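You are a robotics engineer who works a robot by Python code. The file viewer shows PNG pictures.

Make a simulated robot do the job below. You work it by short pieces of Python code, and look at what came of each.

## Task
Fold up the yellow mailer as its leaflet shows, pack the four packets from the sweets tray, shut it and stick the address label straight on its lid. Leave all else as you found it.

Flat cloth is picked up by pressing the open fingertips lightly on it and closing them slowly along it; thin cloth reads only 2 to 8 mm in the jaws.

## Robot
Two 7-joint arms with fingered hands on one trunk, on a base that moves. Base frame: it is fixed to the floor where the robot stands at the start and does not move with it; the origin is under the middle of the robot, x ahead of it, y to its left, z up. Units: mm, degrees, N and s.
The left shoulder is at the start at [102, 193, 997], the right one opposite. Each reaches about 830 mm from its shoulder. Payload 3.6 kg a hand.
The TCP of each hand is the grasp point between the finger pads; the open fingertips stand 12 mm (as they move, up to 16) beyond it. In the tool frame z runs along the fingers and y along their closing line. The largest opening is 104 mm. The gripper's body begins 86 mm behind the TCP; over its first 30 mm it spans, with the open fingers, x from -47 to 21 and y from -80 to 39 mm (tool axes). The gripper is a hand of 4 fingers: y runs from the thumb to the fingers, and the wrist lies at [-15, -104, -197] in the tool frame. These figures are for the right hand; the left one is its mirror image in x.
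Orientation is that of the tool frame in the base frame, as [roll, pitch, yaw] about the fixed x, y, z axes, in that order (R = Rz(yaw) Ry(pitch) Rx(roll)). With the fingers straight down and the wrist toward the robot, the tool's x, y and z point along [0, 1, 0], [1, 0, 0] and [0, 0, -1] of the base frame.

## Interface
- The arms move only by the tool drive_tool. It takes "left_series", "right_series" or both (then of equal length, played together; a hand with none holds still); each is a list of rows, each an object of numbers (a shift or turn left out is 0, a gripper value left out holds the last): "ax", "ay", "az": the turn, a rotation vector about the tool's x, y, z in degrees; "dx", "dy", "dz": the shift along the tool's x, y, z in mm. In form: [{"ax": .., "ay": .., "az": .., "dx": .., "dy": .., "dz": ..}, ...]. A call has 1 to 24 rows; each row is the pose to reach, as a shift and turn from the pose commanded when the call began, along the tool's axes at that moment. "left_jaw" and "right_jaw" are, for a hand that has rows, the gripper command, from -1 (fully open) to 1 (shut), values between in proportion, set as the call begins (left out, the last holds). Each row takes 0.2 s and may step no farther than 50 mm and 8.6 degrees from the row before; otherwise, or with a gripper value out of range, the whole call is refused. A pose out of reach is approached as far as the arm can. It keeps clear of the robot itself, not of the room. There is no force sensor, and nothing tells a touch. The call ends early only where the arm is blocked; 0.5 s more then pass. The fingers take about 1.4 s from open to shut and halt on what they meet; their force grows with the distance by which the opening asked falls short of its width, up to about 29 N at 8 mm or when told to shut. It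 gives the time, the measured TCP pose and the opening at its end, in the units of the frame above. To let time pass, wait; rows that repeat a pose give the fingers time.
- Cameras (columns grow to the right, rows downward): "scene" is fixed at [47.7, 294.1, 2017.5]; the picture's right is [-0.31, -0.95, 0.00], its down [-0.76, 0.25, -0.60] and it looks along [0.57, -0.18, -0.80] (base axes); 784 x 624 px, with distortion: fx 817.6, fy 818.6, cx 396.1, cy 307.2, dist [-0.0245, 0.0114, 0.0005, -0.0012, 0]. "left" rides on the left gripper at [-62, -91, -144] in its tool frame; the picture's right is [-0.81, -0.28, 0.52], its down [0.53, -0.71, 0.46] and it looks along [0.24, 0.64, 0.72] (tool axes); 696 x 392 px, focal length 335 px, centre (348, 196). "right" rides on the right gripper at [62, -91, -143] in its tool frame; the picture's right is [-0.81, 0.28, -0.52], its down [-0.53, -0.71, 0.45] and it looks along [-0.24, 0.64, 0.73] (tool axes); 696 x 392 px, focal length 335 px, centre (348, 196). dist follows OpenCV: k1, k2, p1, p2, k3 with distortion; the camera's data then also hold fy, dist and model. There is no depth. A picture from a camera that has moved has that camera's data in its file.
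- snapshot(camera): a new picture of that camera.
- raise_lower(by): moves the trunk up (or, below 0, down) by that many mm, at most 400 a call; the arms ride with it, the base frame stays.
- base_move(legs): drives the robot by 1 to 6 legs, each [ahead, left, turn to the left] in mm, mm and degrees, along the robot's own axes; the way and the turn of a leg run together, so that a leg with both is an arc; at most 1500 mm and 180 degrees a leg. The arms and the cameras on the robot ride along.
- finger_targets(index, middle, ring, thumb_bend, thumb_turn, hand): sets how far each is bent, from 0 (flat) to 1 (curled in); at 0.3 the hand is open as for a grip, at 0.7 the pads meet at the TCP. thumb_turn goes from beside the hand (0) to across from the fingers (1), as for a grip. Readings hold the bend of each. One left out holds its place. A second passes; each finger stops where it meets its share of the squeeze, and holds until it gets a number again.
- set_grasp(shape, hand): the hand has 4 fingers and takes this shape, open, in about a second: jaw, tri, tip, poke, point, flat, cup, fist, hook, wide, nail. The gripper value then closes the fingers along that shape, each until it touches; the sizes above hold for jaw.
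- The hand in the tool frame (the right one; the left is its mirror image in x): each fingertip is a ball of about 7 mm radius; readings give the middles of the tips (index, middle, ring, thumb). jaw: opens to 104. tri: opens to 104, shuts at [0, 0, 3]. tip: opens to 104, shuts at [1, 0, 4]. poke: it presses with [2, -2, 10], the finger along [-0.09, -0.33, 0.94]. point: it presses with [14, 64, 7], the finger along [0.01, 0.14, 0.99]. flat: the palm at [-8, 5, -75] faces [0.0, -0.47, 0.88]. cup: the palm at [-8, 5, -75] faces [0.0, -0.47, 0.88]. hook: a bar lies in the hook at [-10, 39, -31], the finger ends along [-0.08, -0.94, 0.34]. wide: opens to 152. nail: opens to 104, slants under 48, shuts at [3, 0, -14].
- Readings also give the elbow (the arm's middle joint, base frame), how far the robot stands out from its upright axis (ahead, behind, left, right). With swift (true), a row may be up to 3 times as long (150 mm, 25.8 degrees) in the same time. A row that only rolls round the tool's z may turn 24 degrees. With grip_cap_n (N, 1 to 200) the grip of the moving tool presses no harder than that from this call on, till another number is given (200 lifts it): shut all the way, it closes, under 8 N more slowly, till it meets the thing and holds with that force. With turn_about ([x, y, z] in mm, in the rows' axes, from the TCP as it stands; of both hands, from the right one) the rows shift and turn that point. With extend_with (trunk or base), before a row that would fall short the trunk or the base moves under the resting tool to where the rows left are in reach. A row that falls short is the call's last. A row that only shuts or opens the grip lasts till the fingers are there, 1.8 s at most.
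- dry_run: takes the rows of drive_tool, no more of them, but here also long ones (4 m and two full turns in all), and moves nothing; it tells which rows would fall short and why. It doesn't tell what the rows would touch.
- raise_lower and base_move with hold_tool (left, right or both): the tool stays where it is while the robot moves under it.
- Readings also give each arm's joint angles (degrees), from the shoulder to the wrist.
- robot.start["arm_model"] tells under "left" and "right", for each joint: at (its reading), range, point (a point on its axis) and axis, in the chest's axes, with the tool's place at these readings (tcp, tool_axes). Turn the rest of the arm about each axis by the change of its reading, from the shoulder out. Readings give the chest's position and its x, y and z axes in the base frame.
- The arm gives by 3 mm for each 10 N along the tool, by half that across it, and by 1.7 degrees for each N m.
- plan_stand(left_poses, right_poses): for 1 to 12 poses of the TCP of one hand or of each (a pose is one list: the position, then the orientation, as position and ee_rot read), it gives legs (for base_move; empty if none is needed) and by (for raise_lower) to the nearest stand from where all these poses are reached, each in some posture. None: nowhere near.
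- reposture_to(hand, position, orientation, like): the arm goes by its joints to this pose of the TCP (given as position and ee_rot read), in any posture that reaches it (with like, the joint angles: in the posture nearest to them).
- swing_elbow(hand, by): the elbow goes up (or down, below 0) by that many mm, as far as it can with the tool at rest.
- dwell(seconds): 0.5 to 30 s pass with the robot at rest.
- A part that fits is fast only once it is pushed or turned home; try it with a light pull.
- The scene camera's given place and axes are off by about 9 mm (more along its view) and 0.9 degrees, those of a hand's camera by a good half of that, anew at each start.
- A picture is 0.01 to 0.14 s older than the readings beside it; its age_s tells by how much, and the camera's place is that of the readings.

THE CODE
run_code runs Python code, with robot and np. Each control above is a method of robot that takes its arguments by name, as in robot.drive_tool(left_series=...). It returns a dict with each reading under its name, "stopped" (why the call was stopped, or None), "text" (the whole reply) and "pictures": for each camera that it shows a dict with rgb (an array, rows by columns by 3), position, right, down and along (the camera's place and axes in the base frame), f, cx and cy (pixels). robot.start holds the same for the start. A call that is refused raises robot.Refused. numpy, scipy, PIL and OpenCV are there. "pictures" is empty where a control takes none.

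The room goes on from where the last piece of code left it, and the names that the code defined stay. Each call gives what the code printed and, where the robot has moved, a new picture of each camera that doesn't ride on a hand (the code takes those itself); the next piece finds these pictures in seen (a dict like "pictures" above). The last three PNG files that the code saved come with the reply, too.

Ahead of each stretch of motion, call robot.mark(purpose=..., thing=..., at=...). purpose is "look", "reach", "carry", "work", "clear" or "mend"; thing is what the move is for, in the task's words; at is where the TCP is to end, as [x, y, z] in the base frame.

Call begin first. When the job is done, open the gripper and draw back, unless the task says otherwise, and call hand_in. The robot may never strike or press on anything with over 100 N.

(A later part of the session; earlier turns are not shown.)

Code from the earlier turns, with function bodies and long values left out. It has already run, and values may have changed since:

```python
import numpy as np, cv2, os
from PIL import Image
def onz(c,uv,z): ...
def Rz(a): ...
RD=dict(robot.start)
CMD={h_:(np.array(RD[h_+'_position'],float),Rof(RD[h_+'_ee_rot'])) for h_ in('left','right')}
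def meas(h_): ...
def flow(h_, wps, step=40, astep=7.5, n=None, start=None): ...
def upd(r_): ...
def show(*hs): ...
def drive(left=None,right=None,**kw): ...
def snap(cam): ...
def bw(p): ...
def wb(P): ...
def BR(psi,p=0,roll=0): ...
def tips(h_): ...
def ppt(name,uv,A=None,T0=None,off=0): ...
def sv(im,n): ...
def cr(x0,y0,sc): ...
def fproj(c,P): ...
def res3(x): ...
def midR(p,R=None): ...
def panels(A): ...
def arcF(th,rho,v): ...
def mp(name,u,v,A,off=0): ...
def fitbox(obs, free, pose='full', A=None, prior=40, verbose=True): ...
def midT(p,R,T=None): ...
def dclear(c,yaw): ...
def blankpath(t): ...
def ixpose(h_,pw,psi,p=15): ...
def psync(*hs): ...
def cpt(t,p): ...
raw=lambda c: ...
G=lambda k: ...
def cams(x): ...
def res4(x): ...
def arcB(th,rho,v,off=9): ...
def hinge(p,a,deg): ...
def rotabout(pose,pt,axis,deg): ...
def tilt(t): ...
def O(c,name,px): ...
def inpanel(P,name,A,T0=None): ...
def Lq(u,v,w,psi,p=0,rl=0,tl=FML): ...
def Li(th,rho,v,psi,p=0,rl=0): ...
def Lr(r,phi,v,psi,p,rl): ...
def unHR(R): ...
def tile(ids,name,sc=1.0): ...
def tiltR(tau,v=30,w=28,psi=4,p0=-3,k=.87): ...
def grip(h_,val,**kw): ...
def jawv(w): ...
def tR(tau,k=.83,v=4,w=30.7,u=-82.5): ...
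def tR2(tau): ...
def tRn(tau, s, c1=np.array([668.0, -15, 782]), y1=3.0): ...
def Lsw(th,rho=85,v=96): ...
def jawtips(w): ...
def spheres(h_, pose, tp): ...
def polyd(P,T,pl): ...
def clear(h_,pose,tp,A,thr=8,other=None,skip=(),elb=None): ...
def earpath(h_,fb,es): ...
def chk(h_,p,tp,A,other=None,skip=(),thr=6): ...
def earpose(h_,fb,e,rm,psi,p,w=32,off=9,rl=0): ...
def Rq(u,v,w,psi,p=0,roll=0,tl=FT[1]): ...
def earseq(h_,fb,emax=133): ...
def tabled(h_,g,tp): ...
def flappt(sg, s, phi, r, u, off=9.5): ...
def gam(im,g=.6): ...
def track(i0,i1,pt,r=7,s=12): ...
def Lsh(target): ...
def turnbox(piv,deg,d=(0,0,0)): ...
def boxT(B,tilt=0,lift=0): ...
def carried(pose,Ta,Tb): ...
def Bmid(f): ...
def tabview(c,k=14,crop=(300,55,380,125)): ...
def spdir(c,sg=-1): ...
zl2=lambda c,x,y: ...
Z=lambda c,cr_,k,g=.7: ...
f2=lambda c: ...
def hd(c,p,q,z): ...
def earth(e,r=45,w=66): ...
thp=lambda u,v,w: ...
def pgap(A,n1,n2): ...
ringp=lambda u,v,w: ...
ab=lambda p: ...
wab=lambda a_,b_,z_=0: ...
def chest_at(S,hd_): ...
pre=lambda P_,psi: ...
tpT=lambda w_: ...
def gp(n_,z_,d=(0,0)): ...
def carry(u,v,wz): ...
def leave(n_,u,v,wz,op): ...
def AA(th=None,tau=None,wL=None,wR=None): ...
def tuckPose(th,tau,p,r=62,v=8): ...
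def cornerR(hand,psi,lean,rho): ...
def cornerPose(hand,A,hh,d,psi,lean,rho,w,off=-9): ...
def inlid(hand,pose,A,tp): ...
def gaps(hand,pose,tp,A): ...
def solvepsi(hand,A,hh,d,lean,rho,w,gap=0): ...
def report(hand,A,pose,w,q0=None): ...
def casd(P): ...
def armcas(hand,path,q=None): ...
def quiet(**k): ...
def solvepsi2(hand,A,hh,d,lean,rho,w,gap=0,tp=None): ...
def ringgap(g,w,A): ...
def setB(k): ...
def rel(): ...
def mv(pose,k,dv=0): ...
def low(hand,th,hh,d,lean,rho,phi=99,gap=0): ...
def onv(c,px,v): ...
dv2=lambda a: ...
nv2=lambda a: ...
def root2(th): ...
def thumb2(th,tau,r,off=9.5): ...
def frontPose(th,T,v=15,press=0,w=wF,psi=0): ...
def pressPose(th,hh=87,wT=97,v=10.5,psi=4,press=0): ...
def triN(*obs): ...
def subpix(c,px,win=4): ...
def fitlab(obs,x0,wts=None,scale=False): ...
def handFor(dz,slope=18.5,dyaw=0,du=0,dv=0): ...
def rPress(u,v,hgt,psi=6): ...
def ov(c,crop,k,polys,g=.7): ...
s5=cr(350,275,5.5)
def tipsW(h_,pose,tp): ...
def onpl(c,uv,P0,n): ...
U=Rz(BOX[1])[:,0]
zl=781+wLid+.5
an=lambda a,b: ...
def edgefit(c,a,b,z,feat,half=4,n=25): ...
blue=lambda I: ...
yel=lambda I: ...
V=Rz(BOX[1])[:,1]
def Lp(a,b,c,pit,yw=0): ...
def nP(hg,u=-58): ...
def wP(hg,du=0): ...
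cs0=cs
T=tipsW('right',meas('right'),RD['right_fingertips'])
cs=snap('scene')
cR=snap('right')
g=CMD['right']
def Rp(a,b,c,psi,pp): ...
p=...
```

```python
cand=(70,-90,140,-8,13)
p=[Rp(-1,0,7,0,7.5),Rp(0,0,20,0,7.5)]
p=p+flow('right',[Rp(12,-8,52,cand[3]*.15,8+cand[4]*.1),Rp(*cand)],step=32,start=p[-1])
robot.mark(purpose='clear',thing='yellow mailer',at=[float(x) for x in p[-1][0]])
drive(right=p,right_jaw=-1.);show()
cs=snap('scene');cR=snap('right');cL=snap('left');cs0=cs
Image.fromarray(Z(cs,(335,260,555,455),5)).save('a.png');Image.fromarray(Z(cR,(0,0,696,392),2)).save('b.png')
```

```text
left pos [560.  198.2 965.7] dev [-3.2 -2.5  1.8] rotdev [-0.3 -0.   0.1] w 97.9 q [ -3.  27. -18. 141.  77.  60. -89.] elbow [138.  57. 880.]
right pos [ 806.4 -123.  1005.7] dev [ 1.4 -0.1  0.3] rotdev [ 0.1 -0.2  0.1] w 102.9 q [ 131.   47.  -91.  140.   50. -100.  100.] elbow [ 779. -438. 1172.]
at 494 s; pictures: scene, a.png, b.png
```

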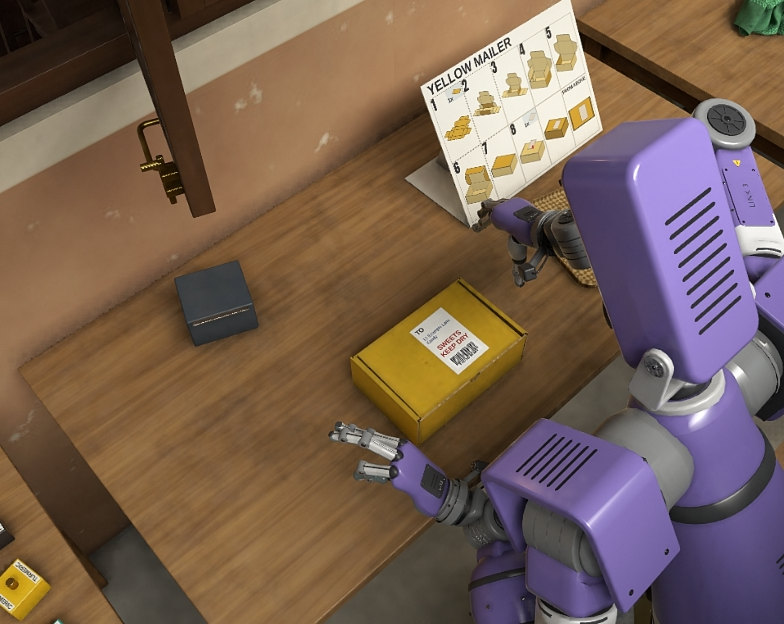

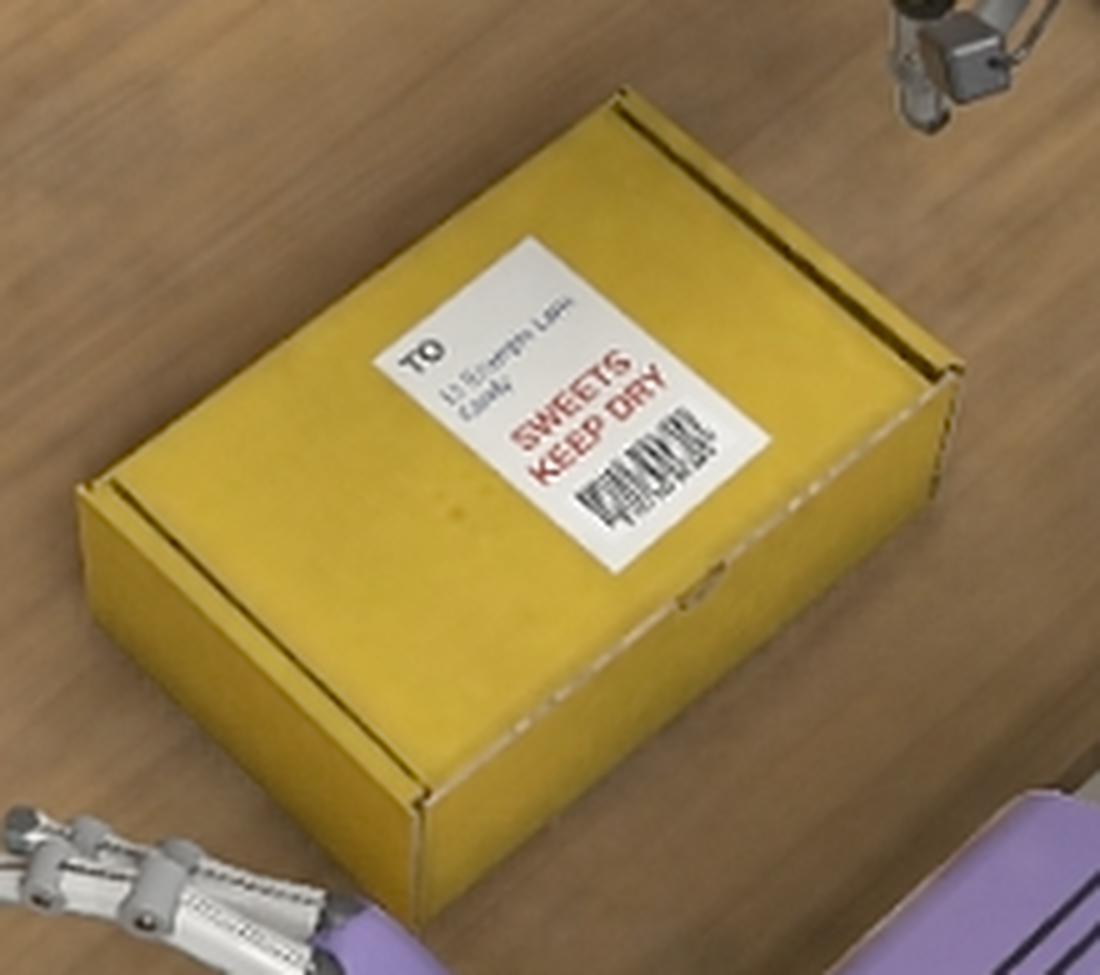

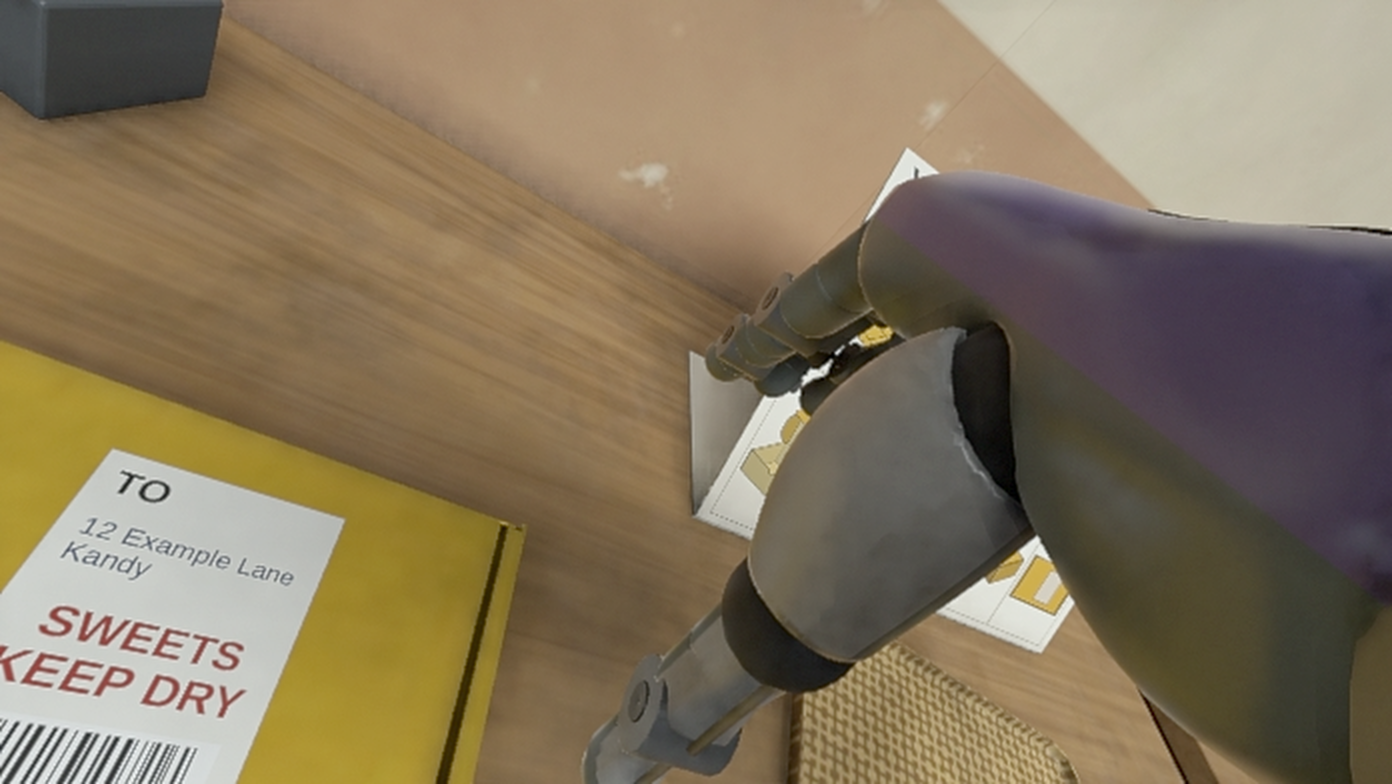

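```python
upd(robot.dwell(seconds=5))
cs=snap('scene');s6=cr(335,260,5)
for c in(cs0,cs):
    print('label far',edgefit(c,s6(385,352),s6(520,244),zl,blue,2.5),'left',edgefit(c,s6(385,370),s6(605,565),zl,blue,2.5),'front',edgefit(c,s6(626,566),s6(760,448),zl,blue,2.5),'right',edgefit(c,s6(542,245),s6(760,429),zl,blue,2.5))
    print('  box back',edgefit(c,s6(130,460),s6(590,112),zl,yel,2.5))
B=[onz(cs,s6(*p),zl) for p in((78,485),(625,87),(963,368),(417,810))];L4=[onz(cs,s6(*p),zl) for p in((372,360),(531,235),(772,439),(616,575))]
Bc=np.mean(B,0);yw=np.degrees(np.arctan2(*((B[0]-B[3])+(B[1]-B[2]))[[1,0]]));print('box',np.round(Bc,1),round(yw,1))
print('label corners in box',np.round((np.array(L4)-Bc)@Rz(yw),1)[:,:2].tolist(),'centre',np.round((np.mean(L4,0)-Bc)@Rz(yw),1))
first=robot.start['pictures']['scene']['rgb']
Image.fromarray(np.hstack([first,cs['rgb']])).save('a.png')
Image.fromarray(Z(cs,(335,260,555,455),5)).save('b.png')
```

```text
label far (np.float64(4.12), array([ 76.8, -12.7]), 0.08) left (np.float64(3.72), array([15.3, 21.7]), 0.05) front (np.float64(4.27), array([-38.2, -19. ]), 0.07) right (np.float64(3.54), array([ 21.5, -54. ]), 0.08)
  box back (np.float64(2.62), array([100.6,   7.4]), 0.09)
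label far (np.float64(4.15), array([ 76.8, -12.7]), 0.09) left (np.float64(3.69), array([15.3, 21.8]), 0.05) front (np.float64(4.3), array([-38.2, -19. ]), 0.06) right (np.float64(3.55), array([ 21.5, -54. ]), 0.07)
  box back (np.float64(2.61), array([100.6,   7.4]), 0.07)
box [752.4  -7.7 866. ] 24.0
label corners in box [[54.3, 20.0], [55.8, -56.0], [-58.9, -57.0], [-61.5, 18.7]] centre [ -2.6 -18.6   0. ]
at 501 s; pictures: scene, a.png, b.png
```

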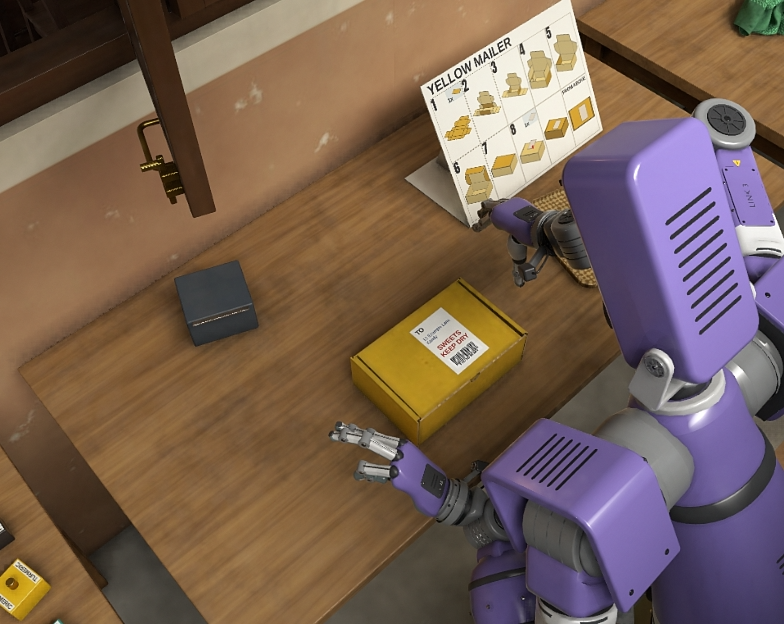

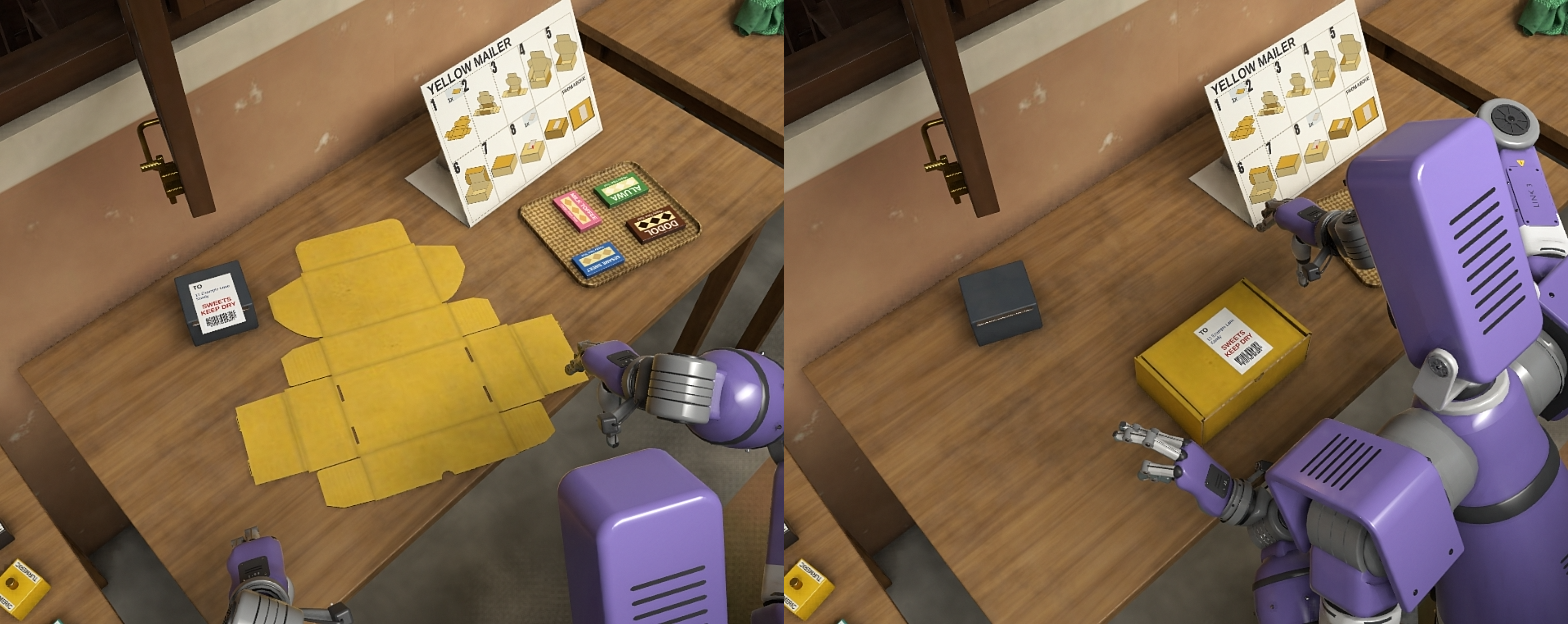

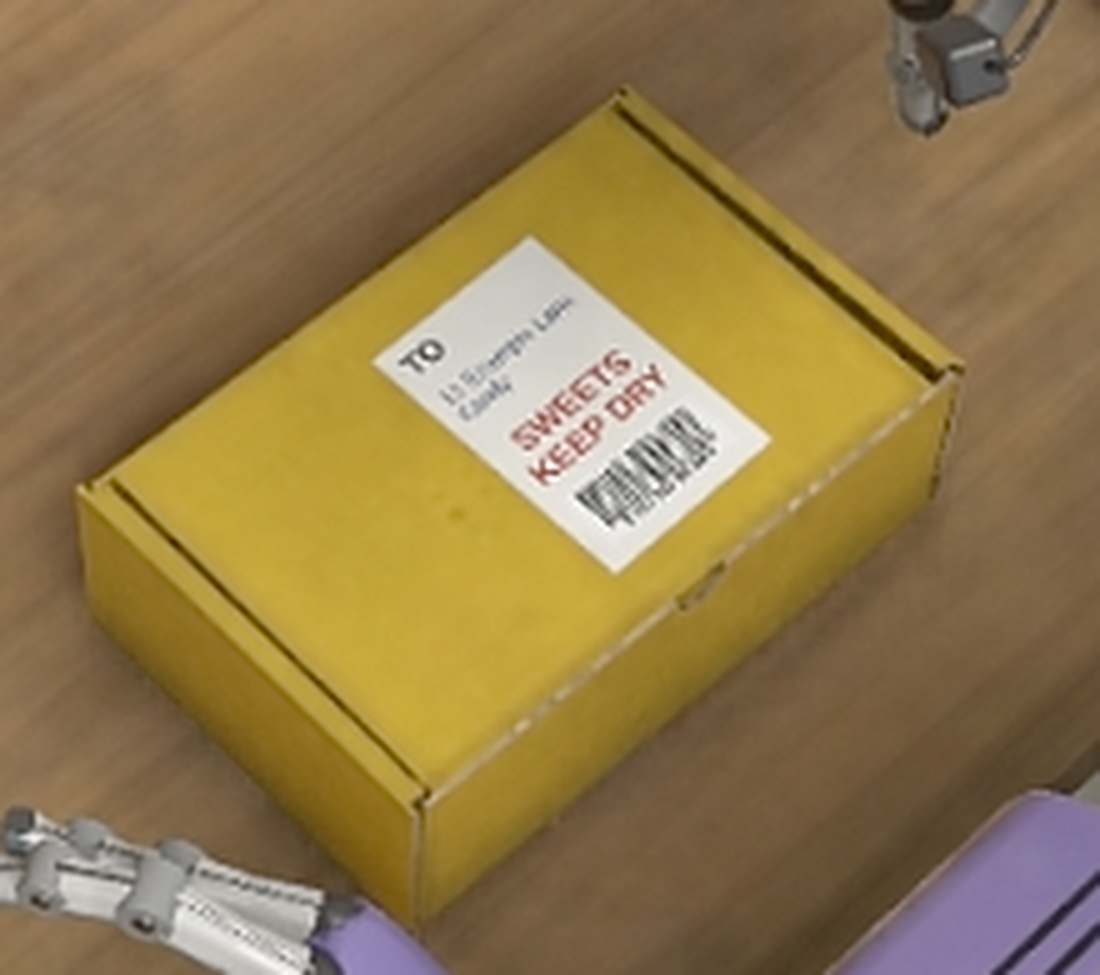

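Request:
hand_in()

```text
Handed in.
```

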